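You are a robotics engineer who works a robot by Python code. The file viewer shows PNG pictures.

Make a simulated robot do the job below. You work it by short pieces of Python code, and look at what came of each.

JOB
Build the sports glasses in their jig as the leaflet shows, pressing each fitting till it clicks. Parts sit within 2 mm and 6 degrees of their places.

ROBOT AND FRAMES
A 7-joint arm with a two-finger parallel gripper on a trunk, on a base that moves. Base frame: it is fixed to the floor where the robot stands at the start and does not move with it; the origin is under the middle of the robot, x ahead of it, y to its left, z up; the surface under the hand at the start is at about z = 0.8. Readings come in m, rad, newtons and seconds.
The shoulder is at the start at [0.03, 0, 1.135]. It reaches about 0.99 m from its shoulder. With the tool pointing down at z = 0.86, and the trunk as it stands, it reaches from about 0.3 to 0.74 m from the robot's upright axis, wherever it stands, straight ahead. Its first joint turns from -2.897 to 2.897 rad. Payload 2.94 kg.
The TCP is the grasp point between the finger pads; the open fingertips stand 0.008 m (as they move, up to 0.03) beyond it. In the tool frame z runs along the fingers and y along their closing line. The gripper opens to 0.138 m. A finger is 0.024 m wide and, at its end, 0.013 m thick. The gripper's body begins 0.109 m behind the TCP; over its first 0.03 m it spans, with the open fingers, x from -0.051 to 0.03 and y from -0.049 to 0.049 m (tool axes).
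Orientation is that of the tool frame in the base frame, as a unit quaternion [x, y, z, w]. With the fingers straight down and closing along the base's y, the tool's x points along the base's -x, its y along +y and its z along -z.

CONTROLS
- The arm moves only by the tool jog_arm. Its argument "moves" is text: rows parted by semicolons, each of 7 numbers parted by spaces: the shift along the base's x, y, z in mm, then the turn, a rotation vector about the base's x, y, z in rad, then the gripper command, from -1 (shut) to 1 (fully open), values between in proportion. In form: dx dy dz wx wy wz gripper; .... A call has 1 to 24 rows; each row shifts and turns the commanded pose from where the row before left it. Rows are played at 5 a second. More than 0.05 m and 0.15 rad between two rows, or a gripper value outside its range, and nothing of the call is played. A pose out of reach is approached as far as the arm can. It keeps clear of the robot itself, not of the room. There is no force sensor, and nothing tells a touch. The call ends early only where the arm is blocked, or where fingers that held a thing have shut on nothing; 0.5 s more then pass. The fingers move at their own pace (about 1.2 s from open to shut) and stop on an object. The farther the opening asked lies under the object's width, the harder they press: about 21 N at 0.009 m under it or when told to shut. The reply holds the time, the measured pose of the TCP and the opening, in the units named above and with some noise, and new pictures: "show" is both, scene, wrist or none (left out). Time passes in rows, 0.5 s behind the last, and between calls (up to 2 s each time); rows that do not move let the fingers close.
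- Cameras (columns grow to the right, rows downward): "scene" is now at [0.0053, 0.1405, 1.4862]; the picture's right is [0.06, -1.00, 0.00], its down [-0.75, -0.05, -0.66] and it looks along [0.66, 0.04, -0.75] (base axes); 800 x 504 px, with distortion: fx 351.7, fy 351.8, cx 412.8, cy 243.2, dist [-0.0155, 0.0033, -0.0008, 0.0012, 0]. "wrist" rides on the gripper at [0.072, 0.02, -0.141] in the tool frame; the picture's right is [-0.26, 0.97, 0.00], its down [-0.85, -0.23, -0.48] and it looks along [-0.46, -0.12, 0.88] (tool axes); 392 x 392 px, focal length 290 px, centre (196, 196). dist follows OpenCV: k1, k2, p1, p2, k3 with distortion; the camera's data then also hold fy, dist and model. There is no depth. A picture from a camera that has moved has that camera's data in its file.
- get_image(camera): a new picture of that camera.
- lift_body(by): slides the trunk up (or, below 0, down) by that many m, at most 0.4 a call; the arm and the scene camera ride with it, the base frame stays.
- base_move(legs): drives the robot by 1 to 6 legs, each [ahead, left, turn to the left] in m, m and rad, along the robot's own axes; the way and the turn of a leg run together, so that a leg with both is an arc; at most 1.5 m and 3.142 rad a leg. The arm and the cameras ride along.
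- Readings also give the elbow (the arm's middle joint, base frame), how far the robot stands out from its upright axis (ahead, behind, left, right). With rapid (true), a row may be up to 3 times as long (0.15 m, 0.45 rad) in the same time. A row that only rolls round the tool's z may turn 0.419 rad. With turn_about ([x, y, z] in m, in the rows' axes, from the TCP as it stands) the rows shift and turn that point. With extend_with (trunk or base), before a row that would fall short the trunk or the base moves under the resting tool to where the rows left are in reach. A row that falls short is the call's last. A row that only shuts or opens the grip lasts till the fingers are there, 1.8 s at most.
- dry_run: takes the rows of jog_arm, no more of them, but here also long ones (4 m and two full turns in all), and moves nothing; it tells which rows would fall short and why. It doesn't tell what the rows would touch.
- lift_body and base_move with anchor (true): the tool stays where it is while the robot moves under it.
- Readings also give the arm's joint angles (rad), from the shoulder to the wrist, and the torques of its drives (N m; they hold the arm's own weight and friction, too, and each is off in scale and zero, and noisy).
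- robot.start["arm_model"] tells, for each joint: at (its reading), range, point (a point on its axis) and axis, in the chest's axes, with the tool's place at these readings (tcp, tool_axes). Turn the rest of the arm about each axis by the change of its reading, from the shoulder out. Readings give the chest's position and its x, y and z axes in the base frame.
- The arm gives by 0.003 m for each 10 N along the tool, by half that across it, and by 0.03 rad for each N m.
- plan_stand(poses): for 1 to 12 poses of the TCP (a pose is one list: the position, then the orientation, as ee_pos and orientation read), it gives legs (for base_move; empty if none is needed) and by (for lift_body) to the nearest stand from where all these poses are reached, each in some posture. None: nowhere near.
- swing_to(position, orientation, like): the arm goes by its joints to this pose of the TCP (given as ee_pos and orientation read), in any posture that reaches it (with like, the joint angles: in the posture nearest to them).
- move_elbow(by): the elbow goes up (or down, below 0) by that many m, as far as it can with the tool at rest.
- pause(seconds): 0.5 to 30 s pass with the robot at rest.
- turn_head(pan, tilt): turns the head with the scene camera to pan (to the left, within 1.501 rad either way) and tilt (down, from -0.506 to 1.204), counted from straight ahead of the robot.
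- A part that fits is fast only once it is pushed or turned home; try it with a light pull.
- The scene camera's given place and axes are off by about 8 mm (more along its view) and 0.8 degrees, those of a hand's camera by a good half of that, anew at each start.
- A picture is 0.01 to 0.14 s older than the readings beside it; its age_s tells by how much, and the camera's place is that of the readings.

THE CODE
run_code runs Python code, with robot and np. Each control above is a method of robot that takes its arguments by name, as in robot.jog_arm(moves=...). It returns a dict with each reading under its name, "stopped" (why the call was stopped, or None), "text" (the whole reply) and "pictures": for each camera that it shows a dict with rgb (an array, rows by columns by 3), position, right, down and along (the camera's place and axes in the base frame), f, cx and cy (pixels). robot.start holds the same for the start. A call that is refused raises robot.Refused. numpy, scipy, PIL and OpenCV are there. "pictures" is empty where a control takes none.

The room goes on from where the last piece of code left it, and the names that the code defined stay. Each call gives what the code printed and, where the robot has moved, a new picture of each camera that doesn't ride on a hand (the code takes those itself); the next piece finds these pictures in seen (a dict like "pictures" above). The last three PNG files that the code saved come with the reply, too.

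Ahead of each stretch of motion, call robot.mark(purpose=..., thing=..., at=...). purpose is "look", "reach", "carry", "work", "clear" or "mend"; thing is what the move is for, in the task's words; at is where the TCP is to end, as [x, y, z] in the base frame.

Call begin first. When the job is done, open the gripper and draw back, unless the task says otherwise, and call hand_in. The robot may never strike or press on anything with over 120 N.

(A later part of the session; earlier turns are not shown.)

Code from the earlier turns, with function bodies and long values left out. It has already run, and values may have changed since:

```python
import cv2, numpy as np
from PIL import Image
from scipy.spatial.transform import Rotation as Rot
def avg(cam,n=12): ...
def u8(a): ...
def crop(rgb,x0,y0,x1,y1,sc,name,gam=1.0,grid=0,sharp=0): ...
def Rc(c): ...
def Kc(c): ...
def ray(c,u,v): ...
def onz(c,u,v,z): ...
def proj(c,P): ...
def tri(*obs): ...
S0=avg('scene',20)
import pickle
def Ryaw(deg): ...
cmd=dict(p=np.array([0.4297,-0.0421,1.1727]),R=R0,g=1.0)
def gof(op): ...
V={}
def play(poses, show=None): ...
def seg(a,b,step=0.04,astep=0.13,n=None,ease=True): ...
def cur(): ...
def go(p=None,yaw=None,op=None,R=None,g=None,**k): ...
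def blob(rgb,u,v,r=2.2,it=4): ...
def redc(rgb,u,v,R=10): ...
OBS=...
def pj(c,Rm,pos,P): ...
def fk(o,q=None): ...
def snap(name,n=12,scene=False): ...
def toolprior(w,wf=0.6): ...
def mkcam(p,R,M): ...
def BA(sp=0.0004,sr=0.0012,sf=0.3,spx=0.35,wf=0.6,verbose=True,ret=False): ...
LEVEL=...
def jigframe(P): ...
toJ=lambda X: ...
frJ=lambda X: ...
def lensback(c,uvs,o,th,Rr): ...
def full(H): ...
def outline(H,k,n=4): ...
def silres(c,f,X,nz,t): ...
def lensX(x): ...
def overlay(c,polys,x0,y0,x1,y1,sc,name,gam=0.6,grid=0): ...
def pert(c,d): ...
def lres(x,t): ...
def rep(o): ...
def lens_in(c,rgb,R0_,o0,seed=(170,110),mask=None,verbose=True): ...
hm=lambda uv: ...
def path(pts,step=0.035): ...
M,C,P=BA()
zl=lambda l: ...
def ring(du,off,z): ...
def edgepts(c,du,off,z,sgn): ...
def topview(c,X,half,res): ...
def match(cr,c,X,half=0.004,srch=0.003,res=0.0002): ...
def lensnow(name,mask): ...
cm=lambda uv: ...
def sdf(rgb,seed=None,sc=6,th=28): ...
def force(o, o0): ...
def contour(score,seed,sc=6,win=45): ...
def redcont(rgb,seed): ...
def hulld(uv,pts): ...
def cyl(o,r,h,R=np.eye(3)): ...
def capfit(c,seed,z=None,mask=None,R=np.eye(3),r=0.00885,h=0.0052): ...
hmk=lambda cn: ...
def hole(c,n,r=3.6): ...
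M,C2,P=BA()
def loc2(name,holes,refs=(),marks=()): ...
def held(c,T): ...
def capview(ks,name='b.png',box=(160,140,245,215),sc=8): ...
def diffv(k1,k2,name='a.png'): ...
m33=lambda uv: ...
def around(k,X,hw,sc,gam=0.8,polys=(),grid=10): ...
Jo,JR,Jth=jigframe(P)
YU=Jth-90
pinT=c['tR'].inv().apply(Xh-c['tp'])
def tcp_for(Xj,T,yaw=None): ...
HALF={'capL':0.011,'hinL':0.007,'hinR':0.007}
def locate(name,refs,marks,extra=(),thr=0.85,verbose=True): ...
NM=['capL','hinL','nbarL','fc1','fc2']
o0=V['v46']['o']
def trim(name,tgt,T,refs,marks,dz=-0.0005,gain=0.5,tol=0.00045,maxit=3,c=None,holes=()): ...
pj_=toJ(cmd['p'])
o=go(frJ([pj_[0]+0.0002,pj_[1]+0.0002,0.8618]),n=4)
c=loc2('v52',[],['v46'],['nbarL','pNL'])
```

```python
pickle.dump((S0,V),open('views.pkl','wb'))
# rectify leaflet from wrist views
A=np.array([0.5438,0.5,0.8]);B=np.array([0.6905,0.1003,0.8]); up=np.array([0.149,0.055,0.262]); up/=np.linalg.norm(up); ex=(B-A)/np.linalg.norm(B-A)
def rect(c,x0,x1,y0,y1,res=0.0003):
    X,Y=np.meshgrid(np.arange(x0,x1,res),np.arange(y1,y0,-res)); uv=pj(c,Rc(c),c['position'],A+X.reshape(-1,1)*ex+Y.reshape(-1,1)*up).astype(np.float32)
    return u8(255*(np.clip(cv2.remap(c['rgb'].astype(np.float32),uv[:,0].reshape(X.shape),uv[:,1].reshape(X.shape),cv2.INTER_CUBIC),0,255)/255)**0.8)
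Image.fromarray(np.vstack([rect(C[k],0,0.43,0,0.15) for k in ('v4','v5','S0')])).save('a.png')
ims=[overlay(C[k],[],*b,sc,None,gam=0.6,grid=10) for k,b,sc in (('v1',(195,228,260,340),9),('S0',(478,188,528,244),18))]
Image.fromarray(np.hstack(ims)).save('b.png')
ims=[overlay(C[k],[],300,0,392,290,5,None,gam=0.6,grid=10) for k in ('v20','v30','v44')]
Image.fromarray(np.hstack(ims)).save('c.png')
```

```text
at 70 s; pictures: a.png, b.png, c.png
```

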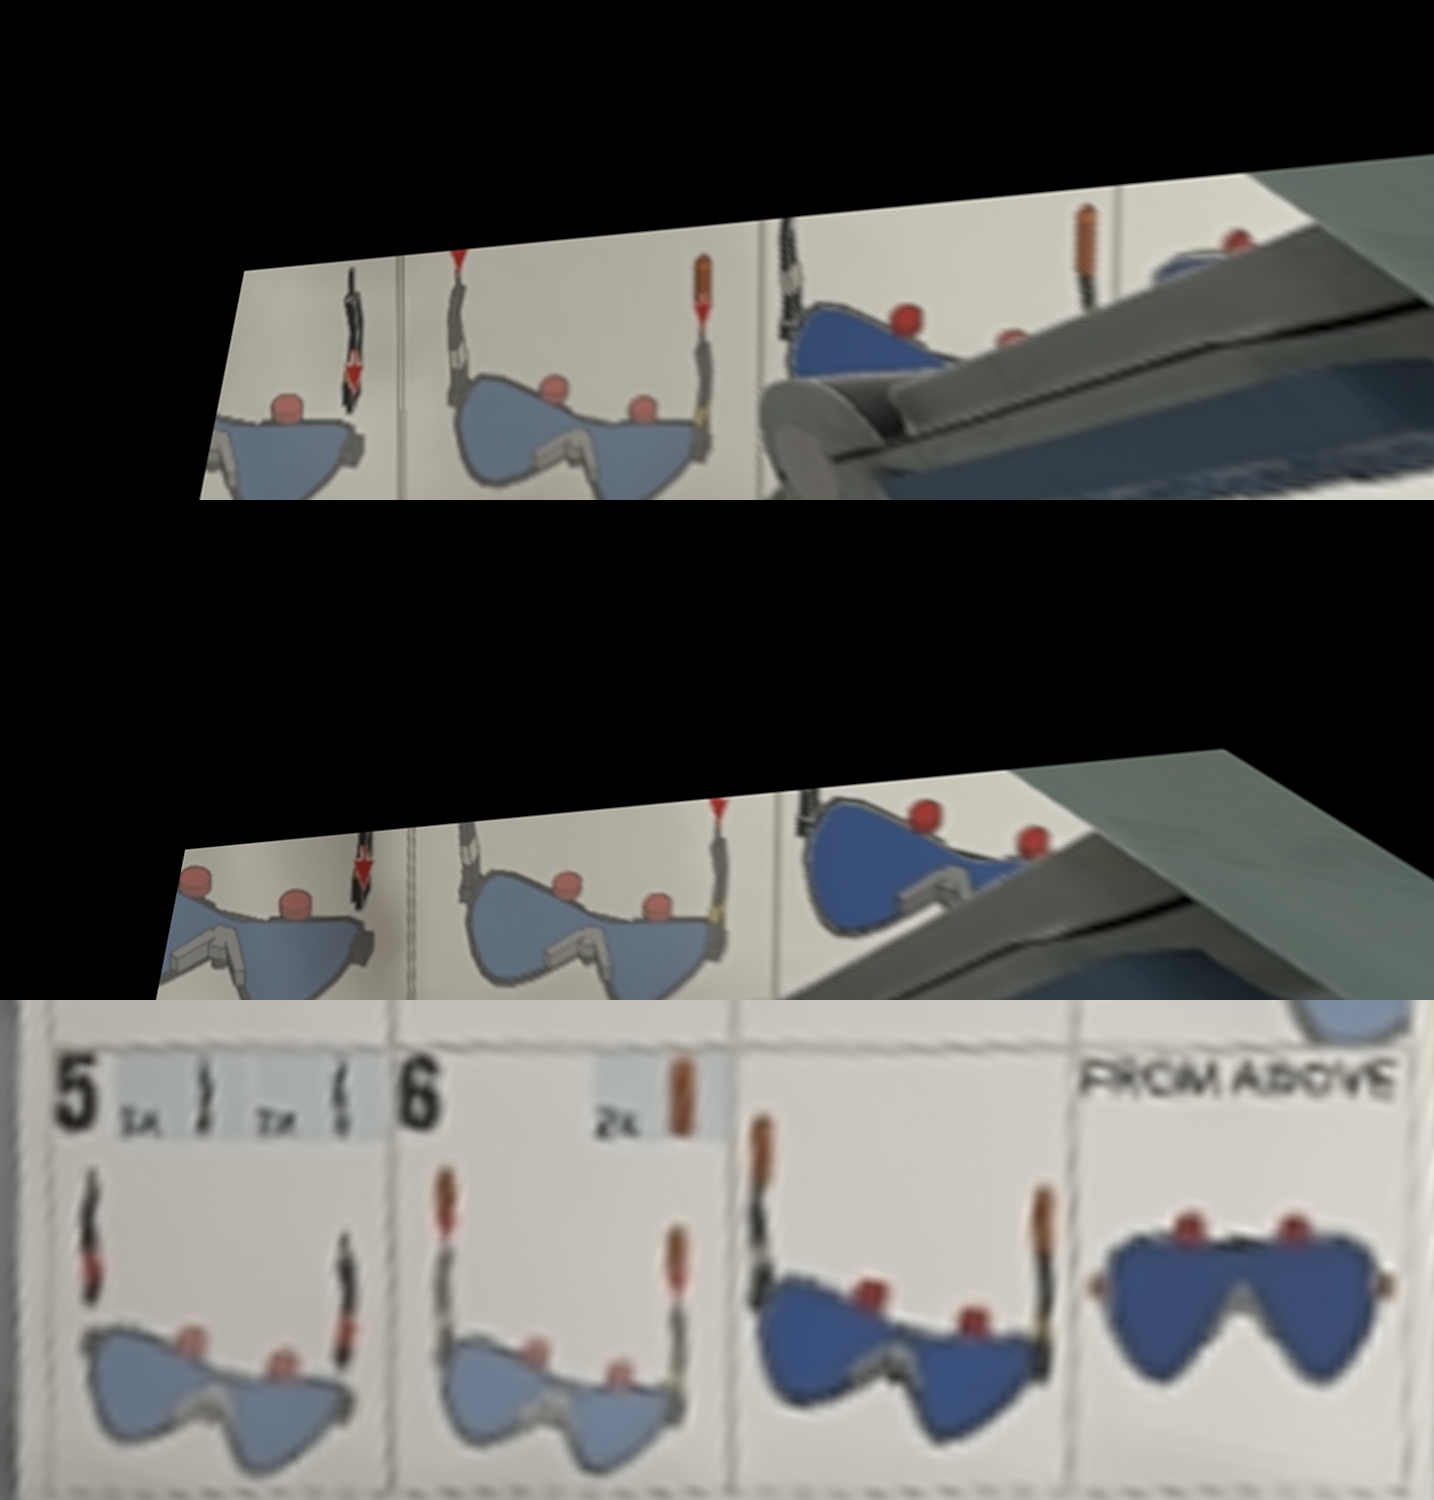

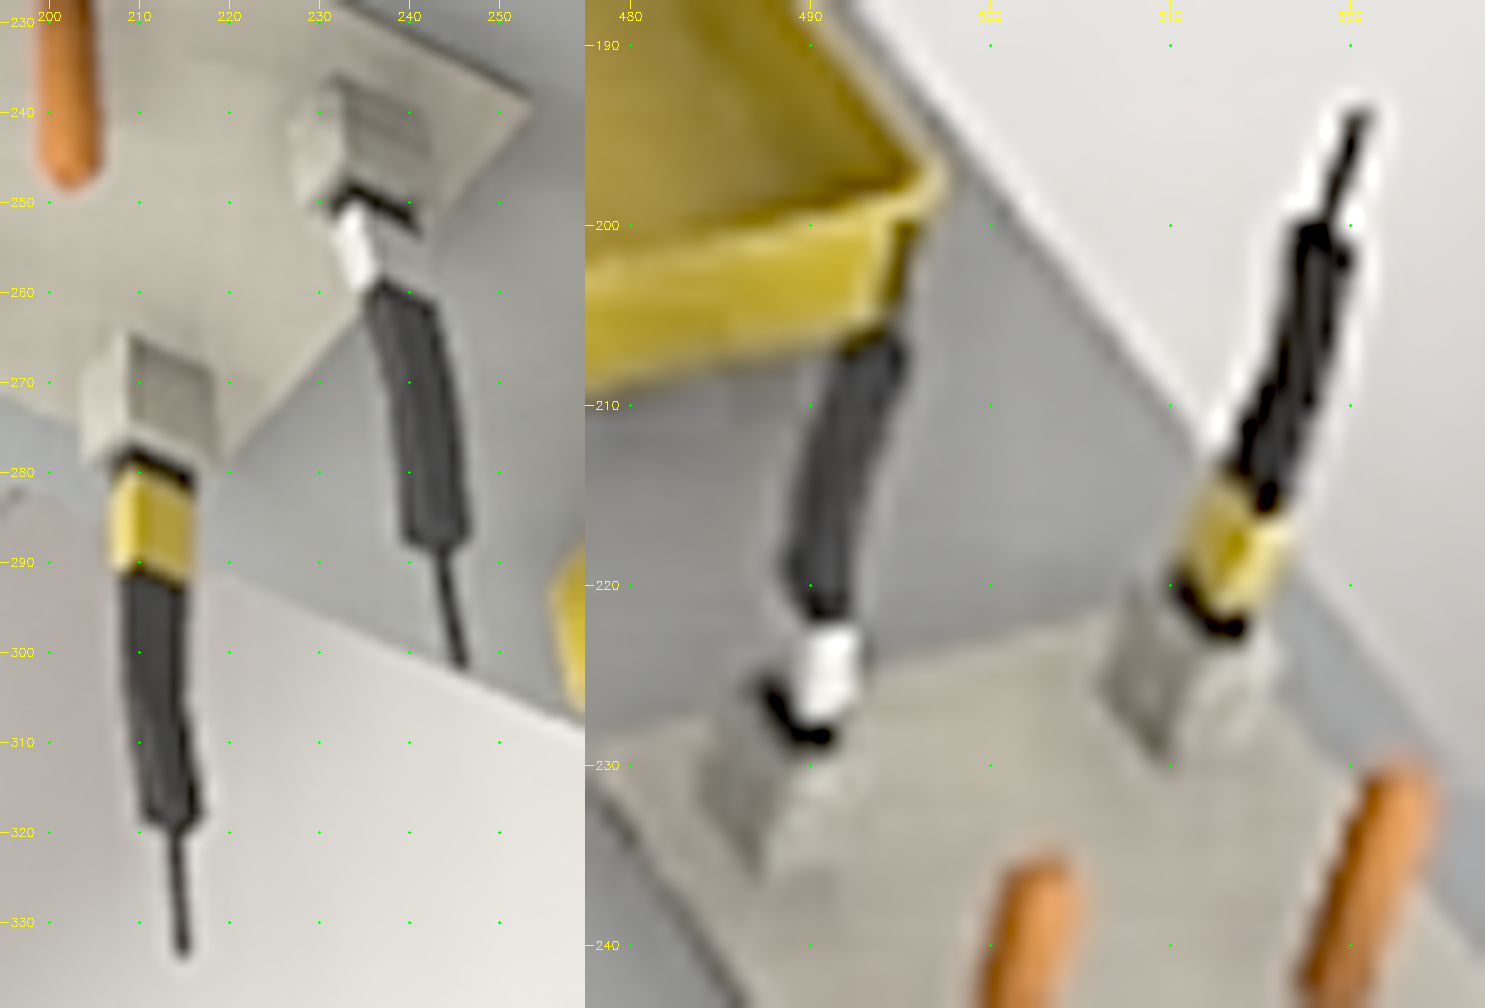

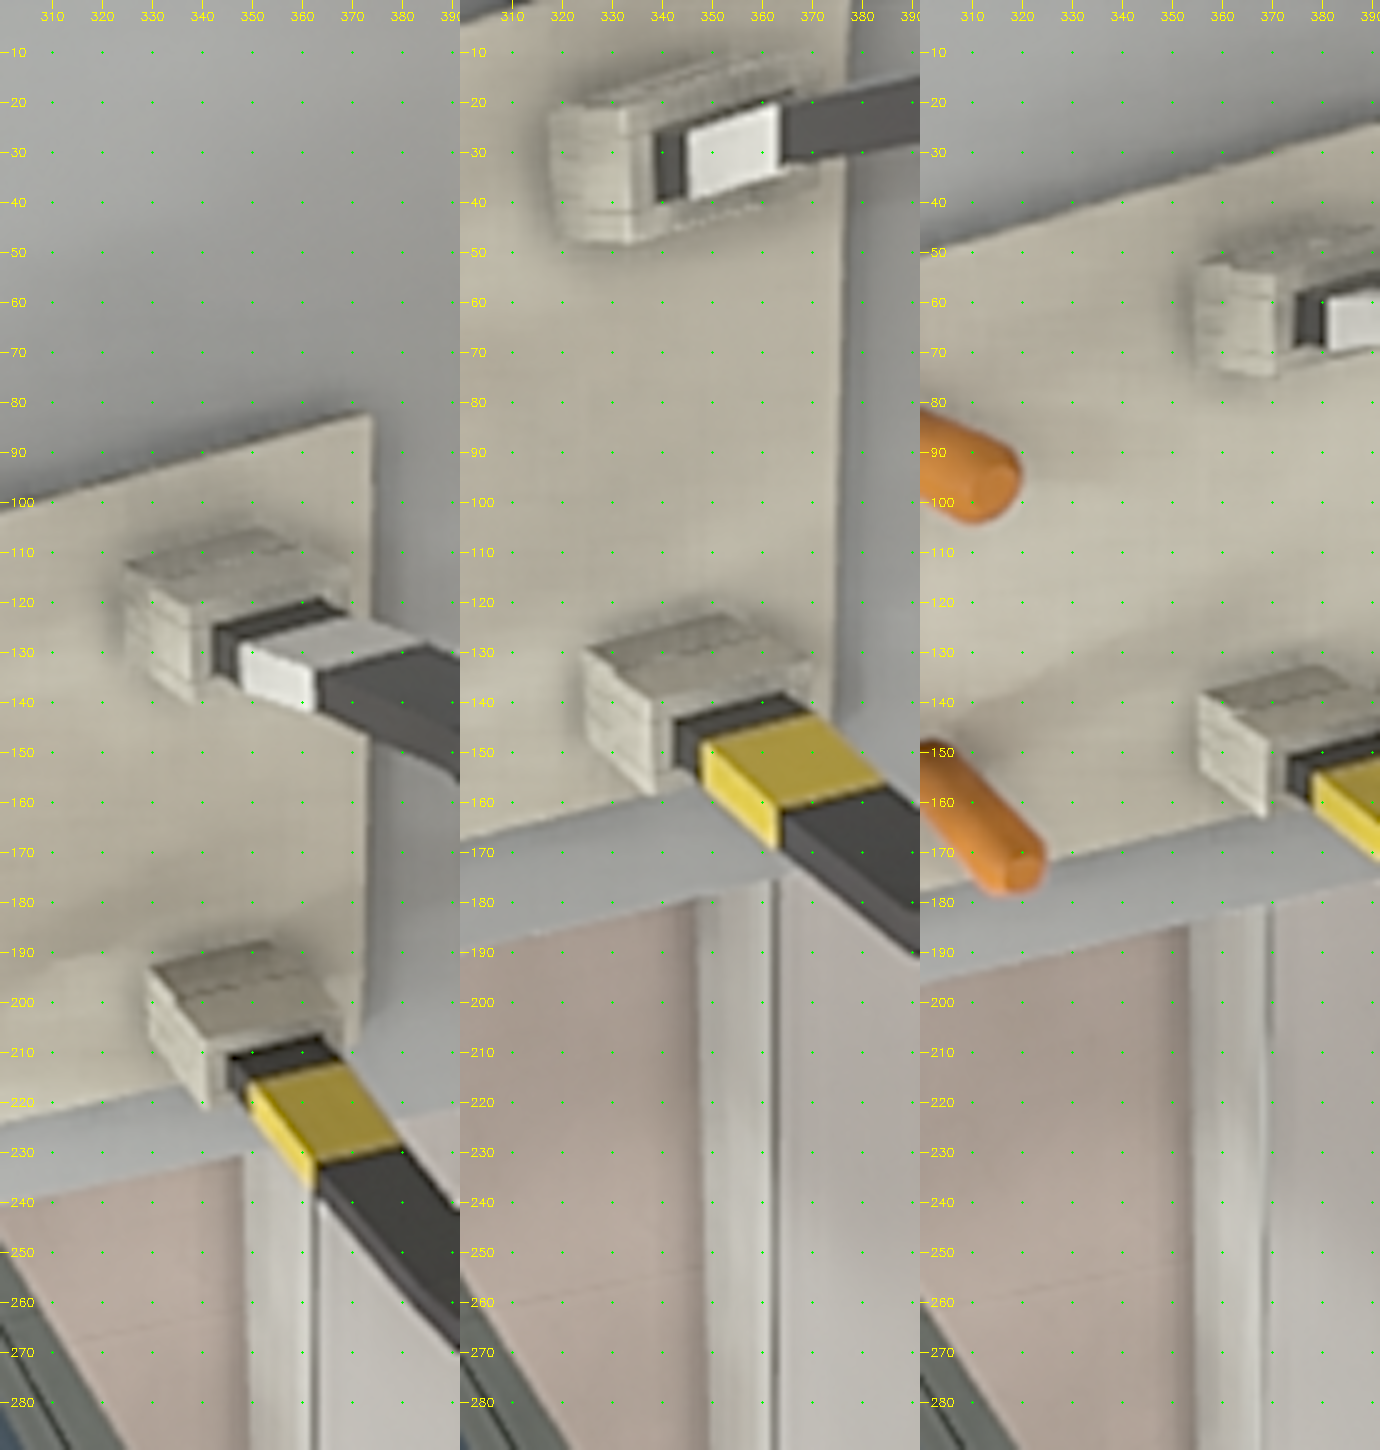

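```python
TO=dict(Wb_np=dict(v20=(347.7,128),v30=(345.3,25.7),v44=(381,59),v1=(233.7,250.3)),Wb_nn=dict(v20=(347.3,136),v30=(345.3,39.7),v44=(381,70)),Wt_np=dict(v20=(363.3,134.3),v30=(363.7,20),v1=(237,258.7)),Wb_pp=dict(v20=(369,122),v1=(241.5,253.7)),Ws_np=dict(v20=(342,125.3),v30=(338.3,26.3),v44=(374.7,58)),
Yb_np=dict(v20=(349.3,216),v30=(347.7,148),v44=(378.5,154.7),v1=(209.5,280)),Yb_pp=dict(v20=(367.7,212),v30=(370,142)),Yb_nn=dict(v30=(347.3,155.5),v20=(349,220.3),v44=(377.7,160.5)),Yt_np=dict(v20=(363,233),v30=(363.3,162.3)),Ys_np=dict(v20=(345,210.5),v30=(342,144),v44=(373.3,151)))
for n,ob in TO.items():
    X,e=tri(*[(C[k],*uv) for k,uv in ob.items()]); print(n,np.round(toJ(X)*1000,1),np.abs(e).max())
print('bin',toJ(onz(C['S0'],462,212,0.8)),toJ(onz(C['S0'],494,205,0.8)))
robot.mark(purpose='clear',thing='nose piece',at=list(frJ([0,0,0.885])))
a=cur(); b=(frJ([-0.0005,0.0008,0.8590]),a[1],a[2]); d=(frJ([-0.0005,0.0008,0.8598]),a[1],gof(0.035))
play(seg(a,b,n=2)+seg(b,d,n=3))
robot.mark(purpose='reach',thing='white temple',at=list(frJ([0.113,-0.190,0.858])))
path([(frJ([-0.0004,0.0008,0.872]),YU,0.035),(frJ([0.004,-0.004,0.892]),YU,0.035),(frJ([0.03,-0.018,0.903]),YU,0.035,0.045),(frJ([0.098,-0.075,0.903]),YU,0.034,0.045),(frJ([0.111,-0.11,0.897]),YU,0.034,0.04),(frJ([0.113,-0.135,0.890]),YU,0.034)])
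c=loc2('v53',[],['v20','v2'],['tFL','pFR','tNL','holdA'])
crop(c['rgb'],0,0,392,392,3,'a.png',grid=20,sharp=0.7,gam=0.7)
crop(c['rgb'],170,170,260,330,8,'b.png',grid=10,sharp=0.7,gam=0.6)
```

```text
Wb_np [ 106.4 -187.3  835.8] 0.6
Wb_nn [ 108.  -194.5  832. ] 1.0
Wt_np [ 106.8 -185.6  854.6] 2.0
Wb_pp [ 119.2 -186.7  836.1] 0.7
Ws_np [ 105.8 -187.2  829.1] 0.8
Yb_np [ 106.3 -254.1  836.1] 0.7
Yb_pp [ 118.8 -253.8  836. ] 0.3
Yb_nn [ 107.6 -261.1  832. ] 0.8
Yt_np [ 107.2 -257.3  852.5] 0.2
Ys_np [ 106.3 -254.3  828.2] 0.6
bin [ 0.2149 -0.1653  0.8   ] [ 0.2104 -0.2641  0.8   ]
t 71.0 cmd [0.4719 0.11   0.8598] ee-cmd [0.3 2.4 0.3] fk-cmd [-0.4  0.9  0.2] dR [0.9 1.7 3.3] op 0.0352 tq [0.27, -15.04, -1.77, -4.53, 0.1, -0.03, -0.07]
t 72.9 cmd [0.6304 0.0311 0.89  ] ee-cmd [-3.2 -1.  -2.2] fk-cmd [-3.5 -1.1 -2.8] dR [2.3 4.6 1.4] op 0.0352 tq [-0.14, -19.89, -3.15, -5.48, 0.12, -0.08, 0.0]
v53 corr [-1.  -0.6  0.3 -0.2 -0.1 -0.5] tcp-cmd(J) [-4.8  0.6 -2.4] [('tNL', 0.93, [0.2, -0.3]), ('holdA', 0.88, [-0.8, 1.0])]
at 73 s; pictures: scene, a.png, b.png
```

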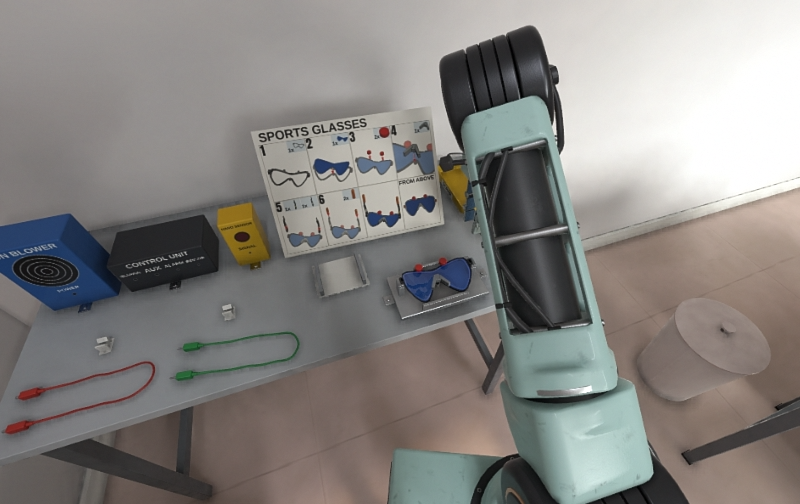

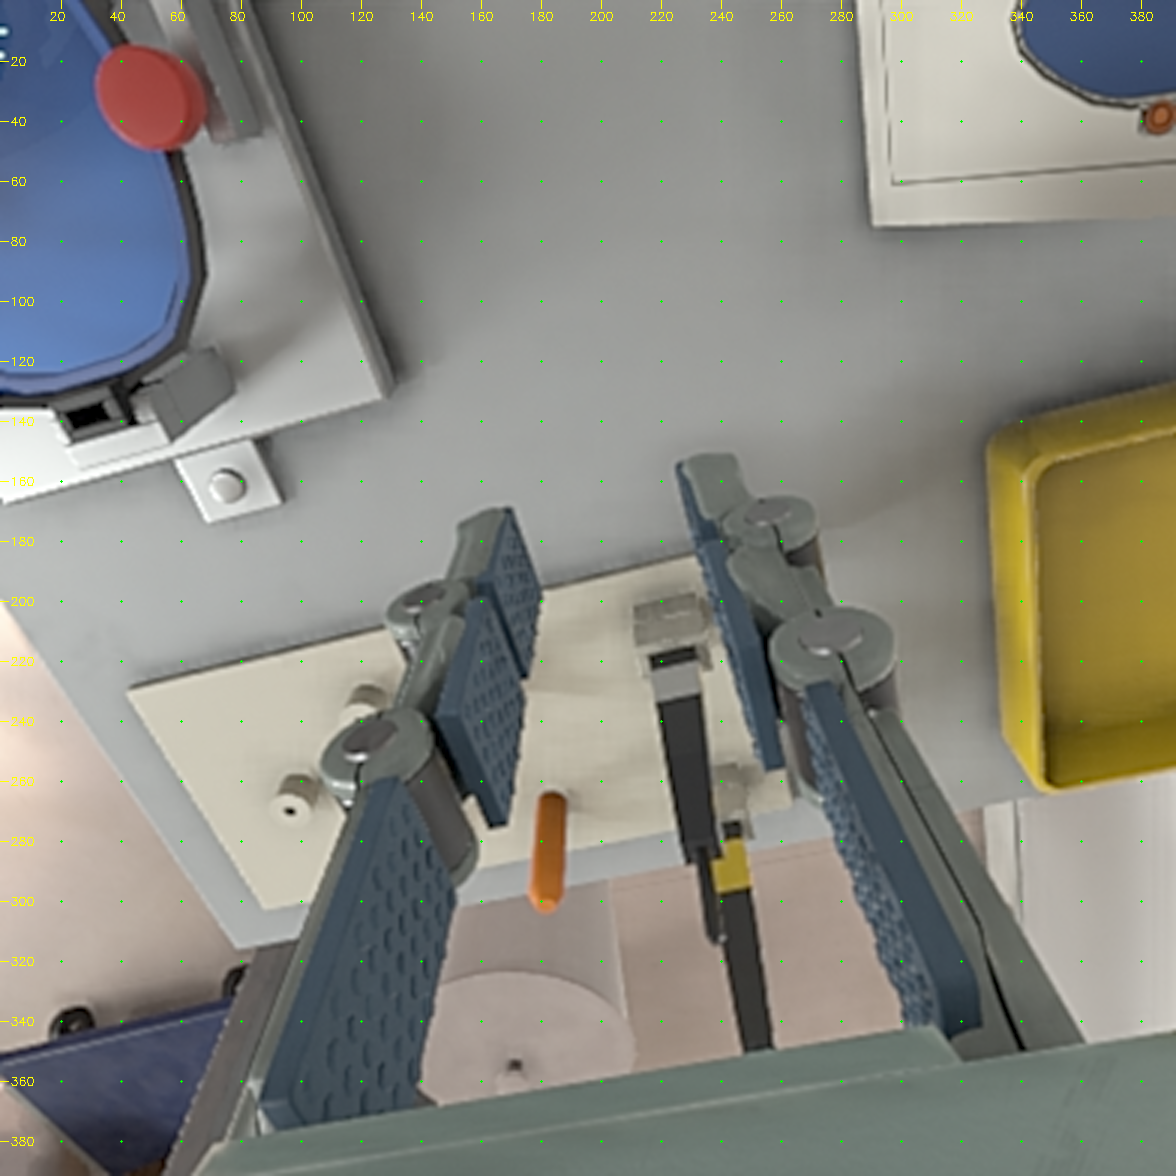

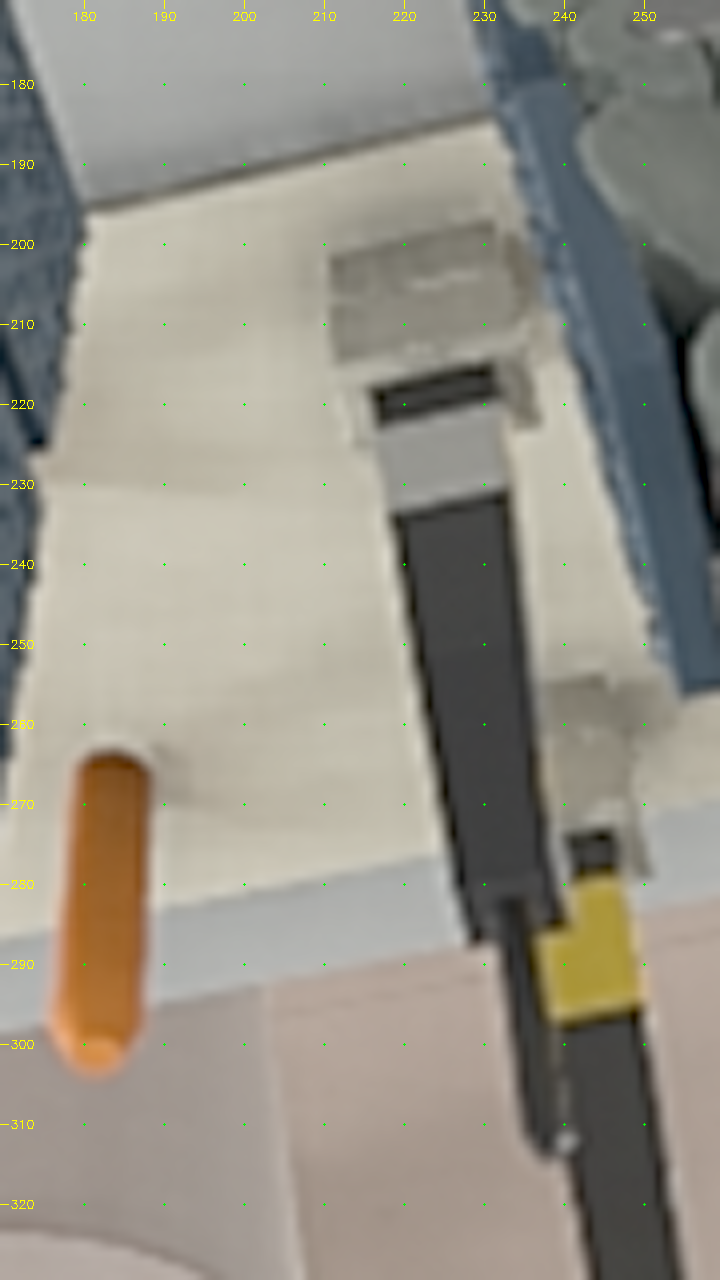

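```python
TO['Wb_np']['v53']=(216.5,222.7);TO['Wb_pp']['v53']=(232,219.5);TO['Ws_np']['v53']=(215.7,217.7);TO['Yt_np']['v53']=(238,297.7);TO['Yb_pp']['v53']=(247.3,278.3)
for n in ('Wb_np','Wb_pp','Ws_np','Yb_np','Yb_pp','Yt_np','Ys_np'): OBS[n]=TO[n]
OBS['tNL']['v53']=(41.7,229.3); OBS['pFR']['v53']=(127.5,132.5)
OBS['holdN']=dict(v44=(200.85,151.43),v53=tuple(map(float,blob(V['v53']['rgb'],96,270,r=2.5))))
OBS['holdA']['v44']=hole(C['v44'],'holdA',3.3); OBS['tNL']['v44']=tuple(match(C['v30'],C['v44'],P['tNL'])[0])
OBS['Wtip']=dict(v1=(245.6,301.3),v0=(247,234.5),v53=(238.8,312))
M,C2,Pn=BA(verbose=False); C.update(C2); P.update(Pn); CT=mkcam(np.zeros(3),Rot.identity(),M)
for n in ('nose','hinL','hinR','Wb_np','Wb_pp','Ws_np','Yb_np','Yb_pp','Ys_np','Wtip','holdN'): print(n,np.round(toJ(P[n])*1000,1),{k:np.round(proj(C[k],P[n])[0]-uv,1).tolist() for k,uv in OBS[n].items()})
print('nn',[np.round(toJ(onz(C[k],*uv,P['Wb_np'][2]))*1000,1) for k,uv in TO['Wb_nn'].items()],[np.round(toJ(onz(C[k],*uv,P['Yb_np'][2]))*1000,1) for k,uv in TO['Yb_nn'].items()])
print('tcp',toJ(C['v53']['tp']))
path([(frJ([0.1135,-0.160,0.880]),None,0.034),(frJ([0.1132,-0.180,0.870]),None,0.032),(frJ([0.1130,-0.188,0.864]),None,0.028),(frJ([0.1128,-0.1903,0.8620]),None,0.024)])
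c=loc2('v54',[],['v20','v53'],['tFL','pFR','tNL','holdA','holdN']); print(toJ(c['tp']))
crop(c['rgb'],0,0,392,392,3,'a.png',grid=20,sharp=0.7,gam=0.7)
crop(c['rgb'],160,140,260,280,9,'b.png',grid=10,sharp=0.7,gam=0.6)
```

```text
cost 287.8 dof 331 mount [ 0.0079 -0.0021 -0.0026 -0.0061 -0.0023  0.0055  0.0226] sd [0.0003 0.0002 0.0015 0.001  0.0012 0.0008 0.2708] 
 finger w,L,dy,dyb [0.0116 0.0316 0.0003 0.0018] ztip [0.0082 0.0225 0.0281 0.0295 0.029 ] rms 0.539382634982062
nose [ -0.  -0. 827.] {'v0': [0.8, 0.6], 'v1': [-0.2, 0.0], 'v2': [-0.2, 0.2], 'v3': [0.2, -0.1], 'v4': [-0.1, -0.3], 'v13': [-0.1, -0.1], 'v14': [0.0, -0.0], 'v23': [-0.1, 0.2]}
hinL [ 10.4  81.6 854.7] {'v0': [0.0, 0.5], 'v1': [0.0, 0.1], 'v2': [0.0, -0.2], 'v3': [0.2, -0.1], 'v8': [-0.3, 0.2]}
hinR [ 10.4 -81.9 854.7] {'v0': [-0.1, -0.3], 'v1': [0.1, 0.4], 'v2': [0.2, 0.2], 'v3': [0.1, 0.0], 'v8': [-0.4, -0.2]}
Wb_np [ 107.5 -188.   833.6] {'v20': [-0.0, -0.0], 'v30': [-0.2, 0.0], 'v44': [0.3, 0.1], 'v1': [0.2, -0.2], 'v53': [-0.0, 0.0]}
Wb_pp [ 120.3 -187.7  833.8] {'v20': [0.2, 0.2], 'v1': [-0.2, -0.1], 'v53': [-0.2, -0.3]}
Ws_np [ 107.2 -188.   826.2] {'v20': [-0.0, -0.4], 'v30': [0.1, -0.1], 'v44': [0.0, 0.4], 'v53': [-0.0, 0.1]}
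Yb_np [ 107.4 -255.8  833.3] {'v20': [0.3, 0.2], 'v30': [0.1, 0.0], 'v44': [-0.1, -0.2], 'v1': [-0.4, -0.3]}
Yb_pp [ 120.4 -255.4  833.5] {'v20': [0.4, -0.2], 'v30': [-0.3, 0.1], 'v53': [-0.1, 0.1]}
Ys_np [ 107.5 -255.7  825.7] {'v20': [-0.1, 0.1], 'v30': [0.3, -0.1], 'v44': [-0.3, -0.0]}
Wtip [ 114.3 -190.9  920.7] {'v1': [0.2, -0.3], 'v0': [-0.2, -0.0], 'v53': [0.0, 0.1]}
holdN [ -22.8 -224.6  814.2] {'v44': [-0.1, -0.1], 'v53': [0.1, 0.1]}
nn [array([ 107.1, -193.2,  833.6]), array([ 107.4, -194.5,  833.6]), array([ 107.5, -194.7,  833.6])] [array([ 107. , -260.8,  833.3]), array([ 107. , -259.4,  833.3]), array([ 107.1, -260.7,  833.3])]
tcp [ 0.1089 -0.1342  0.8875]
t 74.1 cmd [ 0.6523 -0.0196  0.862 ] ee-cmd [-0.3 -0.3 -0.3] fk-cmd [ 0.5 -1.4 -1.3] dR [ 1.1  3.6 -0.4] op 0.0240 tq [-0.17, -20.28, -2.67, -5.94, 0.1, -0.04, 0.0]
v54 corr [-0.1  1.5  1.2  0.8 -0.1  0.2] tcp-cmd(J) [0.4 0.8 0.2] [('tFL', 0.96, [0.2, 0.4]), ('pFR', 0.95, [-1.1, -0.3]), ('holdN', 0.99, [0.3, -0.0])]
[ 0.1132 -0.1895  0.8622]
at 74 s; pictures: scene, a.png, b.png
```

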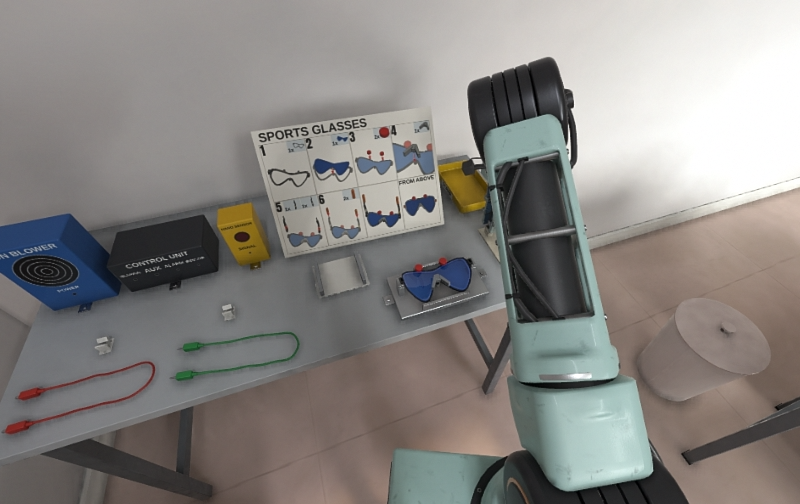

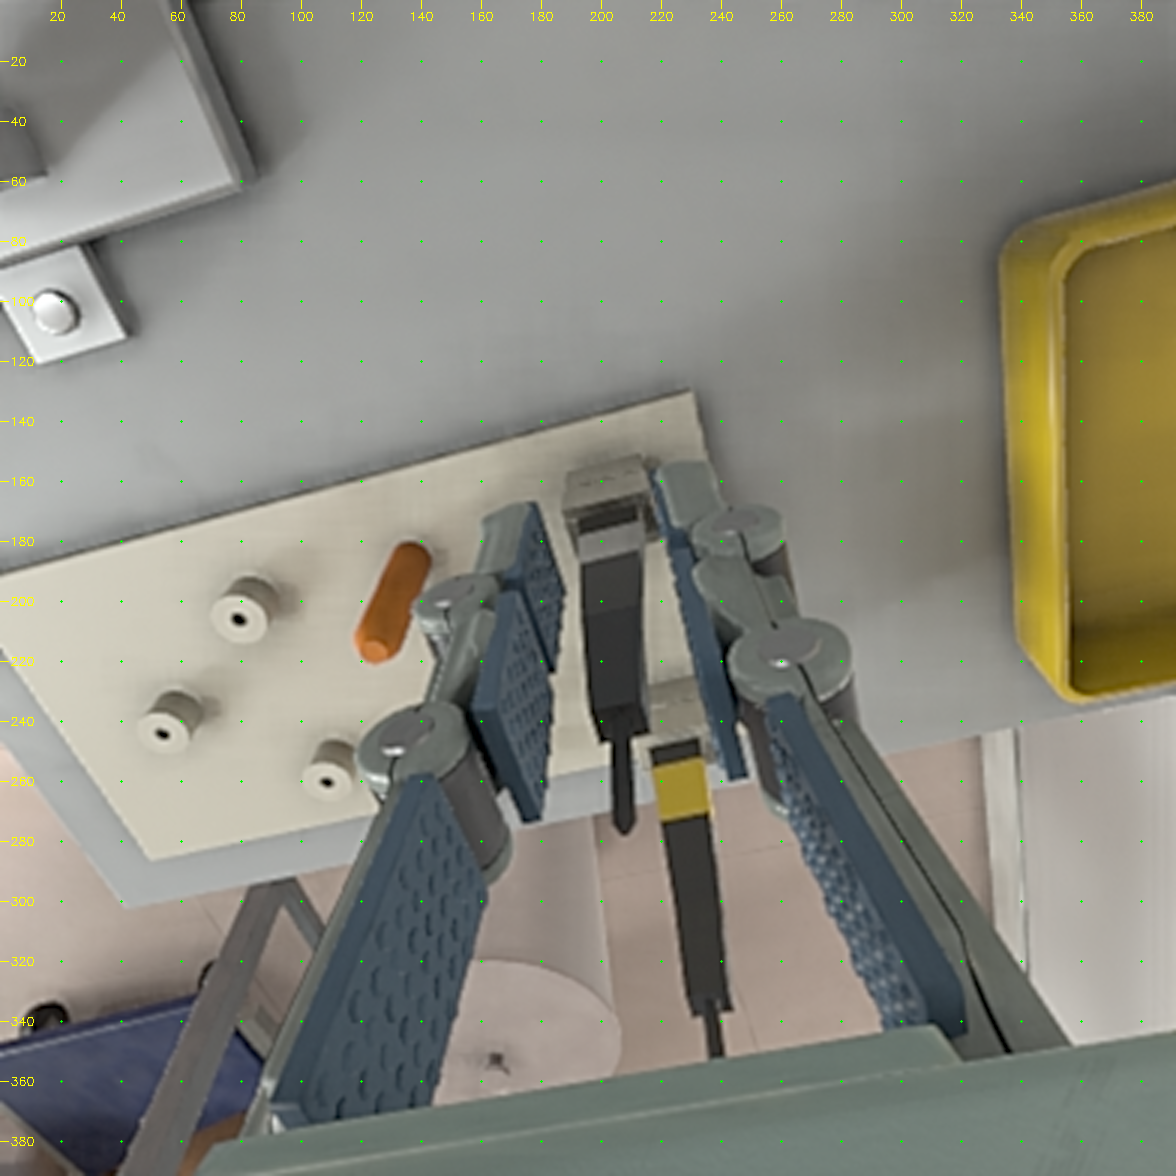

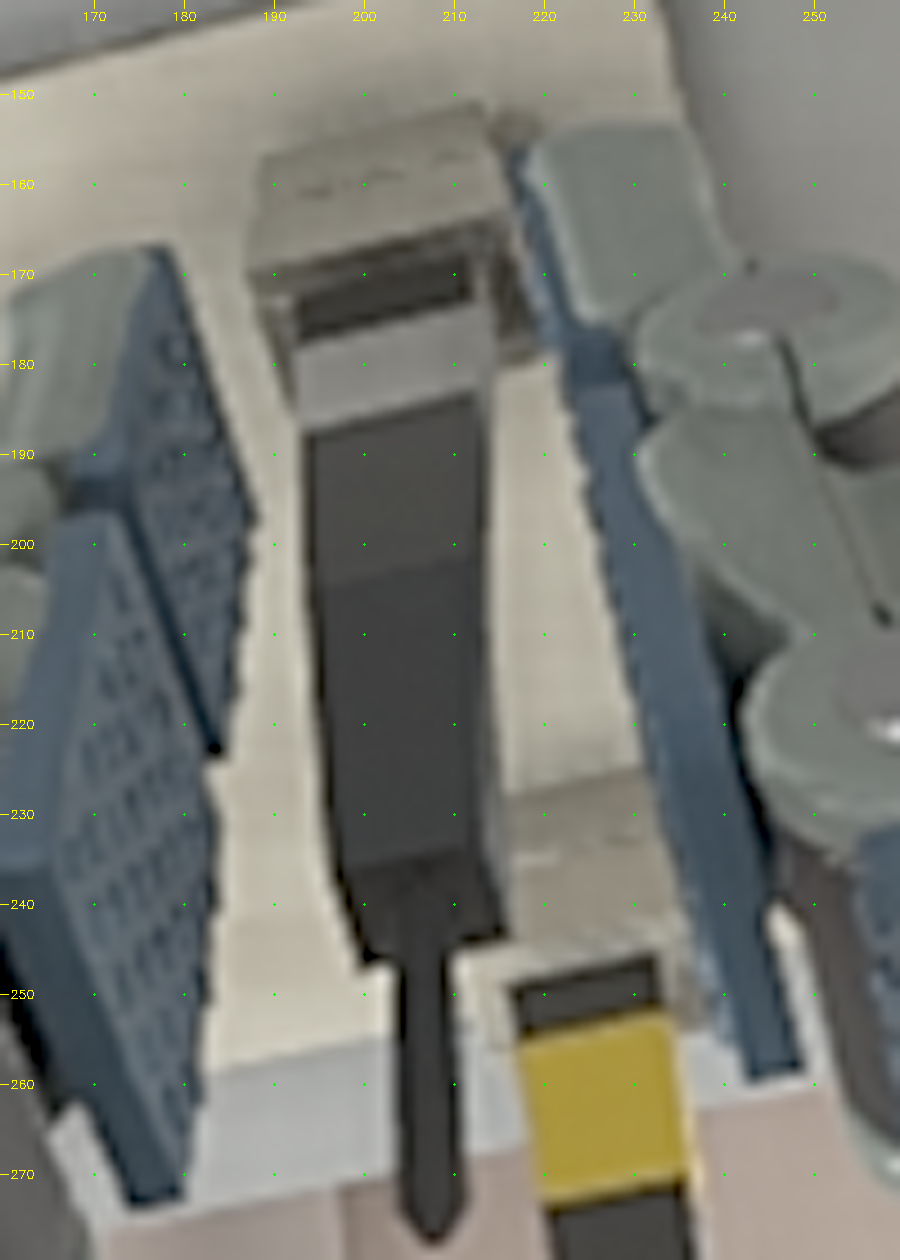

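```python
w=V['v54']; fb=lambda k,u,v,r=3:tuple(map(float,blob(V[k]['rgb'],u,v,r=r,it=6)))
for n,uv in dict(Wb_np=(192.3,177.7),Wb_pp=(212,172.9),Ws_np=(192.3,172),Yb_np=(217.3,255.5),Yb_pp=(233.3,251.6),Ys_np=(216.3,249.2),Yt_np=(220,273.8),holdA=fb('v54',79,206),holdN=fb('v54',54,244),pFR=(79.7,62),tFL=(230.5,129.2)).items(): OBS[n]['v54']=uv
OBS['Ws_pp']=dict(v54=(211.7,167.2),v53=(231.2,214.6),v20=(364,119))
OBS['Wt_np']=dict(v54=(193.3,188),v53=(218.3,234),v20=(363.3,134.3),v30=(363.7,20))
OBS['Wtop_np']=dict(v54=(197.2,236.5),v53=(227.3,282.5))
OBS['Wtip']['v54']=(207.7,274.5)
OBS['holdB']=dict(v54=fb('v54',108.3,260)); P['holdB']=frJ([0.014,-0.252,0.8154])
LEVEL+= [('holdA','holdN',0.0002),('Wb_np','Wb_pp',0.0002),('Wb_np','Yb_np',0.0003),('Yb_np','Yb_pp',0.0002),('Ws_np','Ys_np',0.0002),('Ws_np','Ws_pp',0.0002)]
M,C2,Pn=BA(verbose=False); C.update(C2); P.update(Pn); CT=mkcam(np.zeros(3),Rot.identity(),M)
for n in ('nose','hinL','Wb_np','Wb_pp','Ws_np','Ws_pp','Wt_np','Wtop_np','Yb_np','Yb_pp','Ys_np','Wtip','holdN','holdA','pFR','tFL'): print(n,np.round(toJ(P[n])*1000,1),{k:np.round(proj(C[k],P[n])[0]-uv,1).tolist() for k,uv in OBS[n].items() if k in('v53','v54')})
print(toJ(C['v54']['tp']))
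```

```text
cost 347.9 dof 370 mount [ 0.0078 -0.002  -0.0026 -0.006  -0.0028  0.0055  0.064 ] sd [0.0003 0.0002 0.0015 0.001  0.0012 0.0008 0.2715] 
 finger w,L,dy,dyb [0.0116 0.0316 0.0003 0.0018] ztip [0.0082 0.0225 0.0281 0.0295 0.0291] rms 0.5400583937761463
nose [ -0.1  -0.1 826.8] {}
hinL [ 10.4  81.6 854.5] {}
Wb_np [ 107.2 -187.9  834. ] {'v53': [-0.1, 0.1], 'v54': [0.3, -0.2]}
Wb_pp [ 120.1 -187.9  834. ] {'v53': [-0.1, -0.3], 'v54': [-0.1, -0.3]}
Ws_np [ 107.  -187.8  826.6] {'v53': [-0.1, 0.1], 'v54': [0.1, 0.8]}
Ws_pp [ 120.5 -187.6  826.6] {'v54': [0.1, 0.4], 'v53': [0.1, -0.6]}
Wt_np [ 108.  -186.6  851.5] {'v54': [-0.4, -0.3], 'v53': [-0.0, 0.1]}
Wtop_np [ 111.  -184.6  903.5] {'v54': [-0.4, 0.3], 'v53': [0.7, -0.4]}
Yb_np [ 107.2 -255.5  833.9] {'v54': [-0.4, -0.1]}
Yb_pp [ 120.1 -255.2  833.9] {'v53': [-0.2, 0.2], 'v54': [0.2, -0.1]}
Ys_np [ 107.1 -255.4  826.5] {'v54': [-0.1, -0.1]}
Wtip [ 113.8 -190.5  921.1] {'v53': [-0.5, 0.3], 'v54': [0.3, -0.1]}
holdN [ -22.7 -224.5  814.6] {'v53': [0.1, 0.2], 'v54': [-0.0, -0.0]}
holdA [  14.2 -196.6  814.6] {'v54': [0.0, -0.0]}
pFR [  58.4 -104.3  809.7] {'v53': [1.0, 0.3], 'v54': [-0.2, -1.2]}
tFL [ 138.8 -173.3  802.2] {'v54': [-0.1, 0.5]}
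[ 0.1127 -0.1904  0.8614]
at 74 s; pictures: none, as the robot has not moved
```

```python
o0=V['v54']['o']
a=cur(); b=(frJ([0.1135,-0.1908,0.8603]),a[1],gof(0.017)); d=(b[0],a[1],-1.0)
o=play(seg(a,b,n=2)+seg(b,d,n=3))
P['tab2']=onz(C['v54'],18.5,103,0.805); HALF['tab2']=0.006
TM=['tFL','pFR','holdA','holdN']
c=loc2('v55',[],['v54'],TM); print(toJ(c['tp']),force(o,o0))
Image.fromarray(np.hstack([crop(V[k]['rgb'],170,150,245,290,10,None,grid=10,sharp=0.7,gam=0.55) for k in ('v54','v55')])).save('a.png')
```

```text
t 75.5 cmd [ 0.6532 -0.0198  0.8603] ee-cmd [ 1.  -0.3  0.7] fk-cmd [-0.3  0.2 -0.5] dR [ 3.9  3.5 -0.4] op 0.0135 tq [0.23, -20.61, -2.77, -6.01, 0.01, 0.08, -0.09]
v55 corr [-0.4  0.2  0.3  0.3  0.1 -0.1] tcp-cmd(J) [-0.2  0.5  0.2] [('tFL', 0.99, [0.2, 0.0]), ('pFR', 0.99, [-0.2, 0.1]), ('holdA', 1.0, [-0.0, -0.1]), ('holdN', 1.0, [-0.0, -0.0])]
[ 0.1133 -0.1903  0.8605] [ 0.5  0.2 -0.7]
at 76 s; pictures: scene, a.png
```

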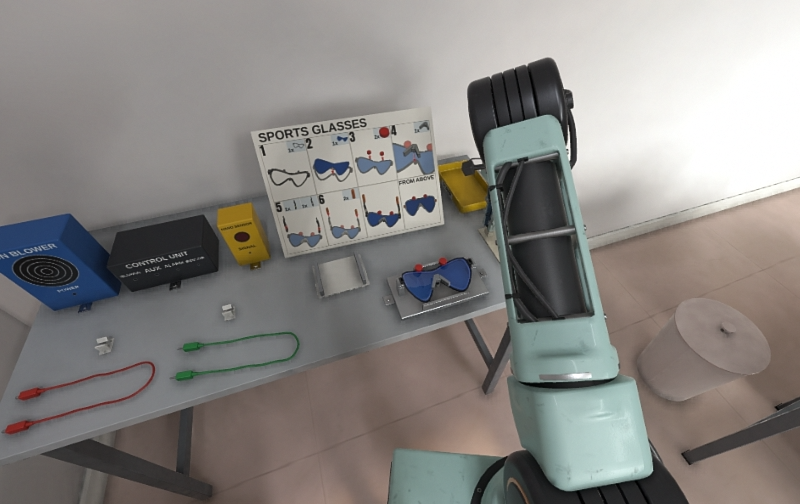

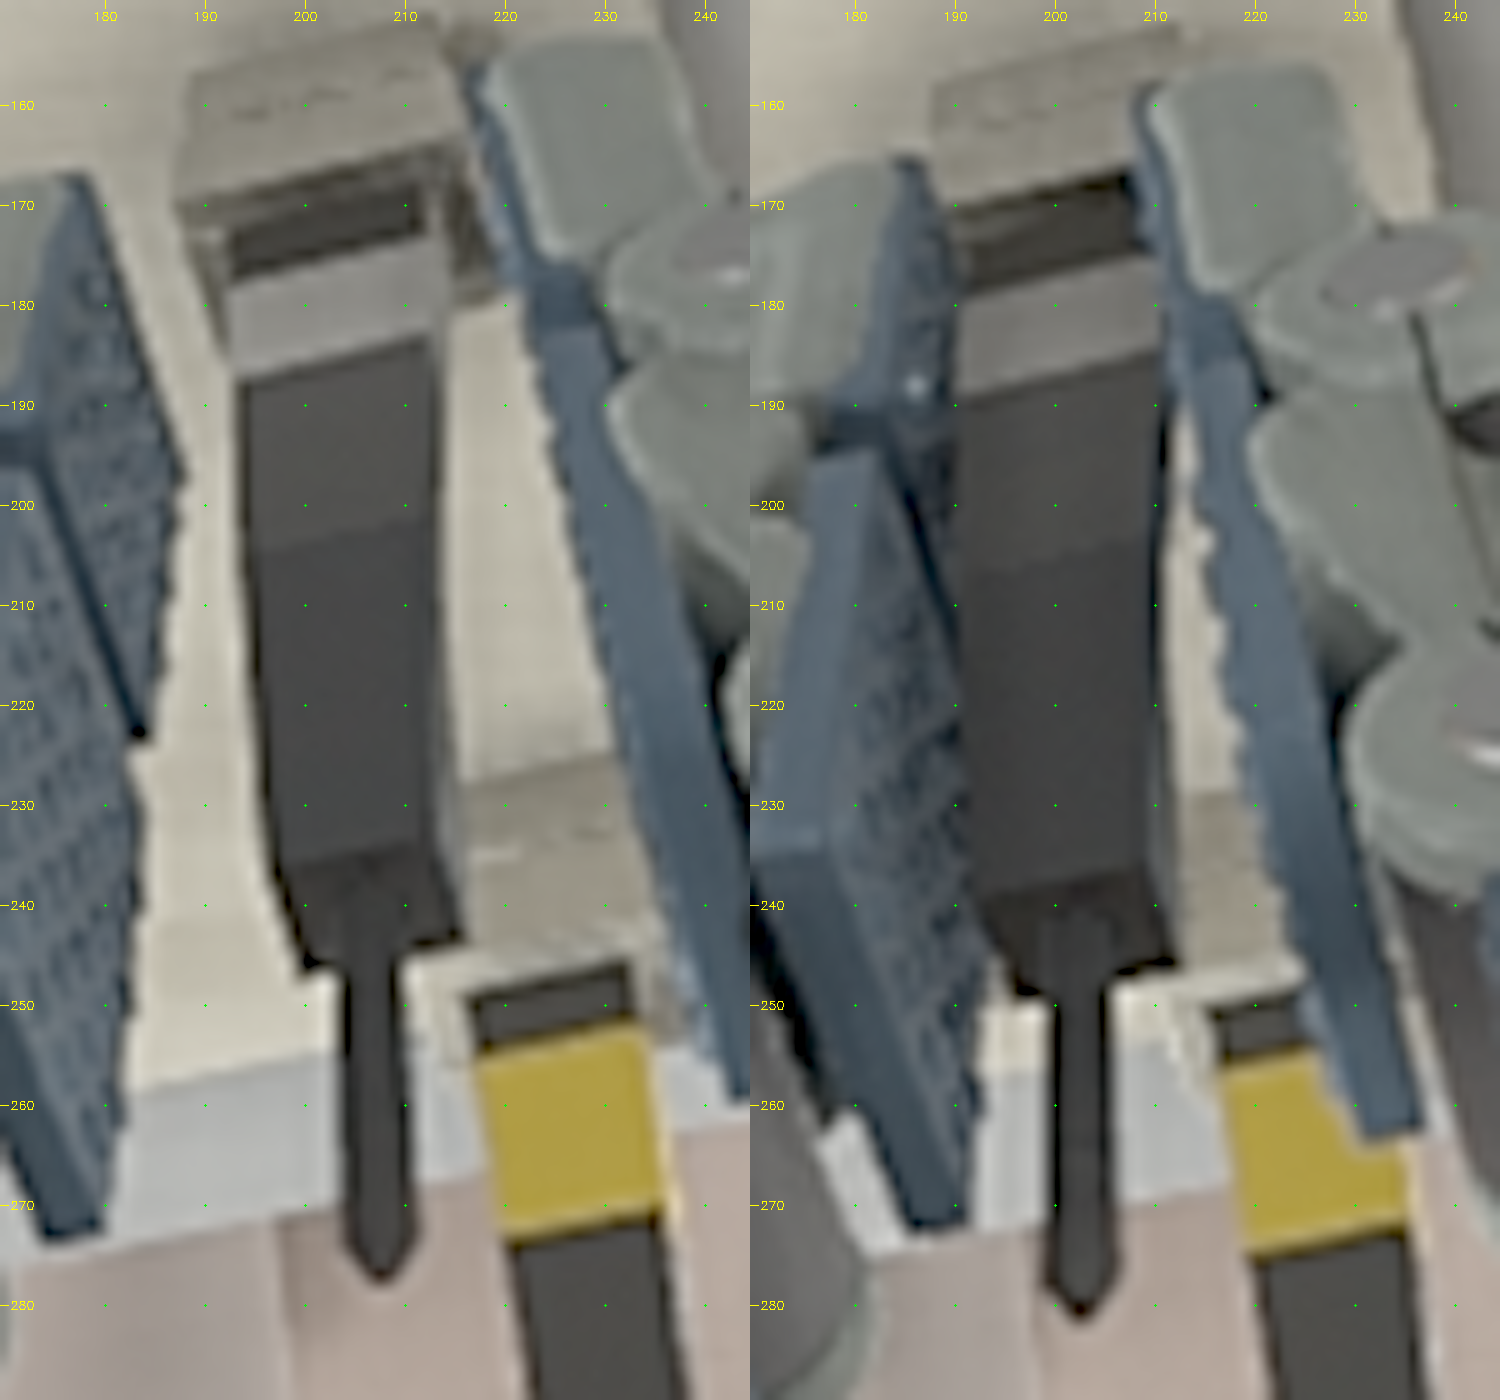

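```python
c=C['v55']; shT=c['tR'].inv().apply(frJ([0.1135,-0.1909,0.8266])-c['tp']); print('shoulder in tool',shT)
H=tcp_for([0.0104,0.0820,0.856],shT); print(H)
robot.mark(purpose='carry',thing='white temple',at=list(frJ(H)))
s0=toJ(cmd['p'])
path([(frJ(s0+[0,0,0.018]),None,None,0.006),(frJ(s0+[0,0.002,0.04]),None,None),(frJ(s0+[-0.008,0.025,0.064]),None,None),(frJ([H[0]+0.010,H[1]-0.028,0.930]),None,None,0.045),(frJ([H[0]+0.002,H[1]-0.006,0.927]),None,None),(frJ([H[0],H[1],0.921]),None,None),(frJ([H[0],H[1],0.918]),None,None)])
c=loc2('v56',[],['v33','v3','v45'],['pNL','pFL','tab','nbarL']); print('shoulder',held(c,shT))
crop(c['rgb'],0,0,392,392,3,'a.png',grid=20,sharp=0.7,gam=0.7)
Image.fromarray(np.hstack([crop(c['rgb'],170,150,245,290,10,None,grid=10,sharp=0.7,gam=0.5),crop(c['rgb'],175,135,225,205,20,None,grid=5,sharp=1,gam=0.45)])).save('b.png')
```

```text
shoulder in tool [-0.0008  0.0003  0.0339]
[0.0101 0.0828 0.8899]
t 78.8 cmd [0.4488 0.1894 0.918 ] ee-cmd [-1.2  0.5 -0.4] fk-cmd [-1.  -0.1 -0.6] dR [2.2 3.3 2.8] op 0.0135 tq [-0.33, -13.73, -2.25, -5.4, 0.12, -0.12, -0.02]
v56 corr [ 0.6  0.6  0.7  0.3 -0.1  0.1] tcp-cmd(J) [0.1 0.8 0.1] [('pNL', 0.99, [-0.3, 0.0]), ('pFL', 0.98, [0.4, -0.0]), ('tab', 0.96, [-0.1, -0.1]), ('nbarL', 0.98, [0.1, 0.1])]
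shoulder [0.0104 0.0829 0.8842]
at 79 s; pictures: scene, a.png, b.png
```

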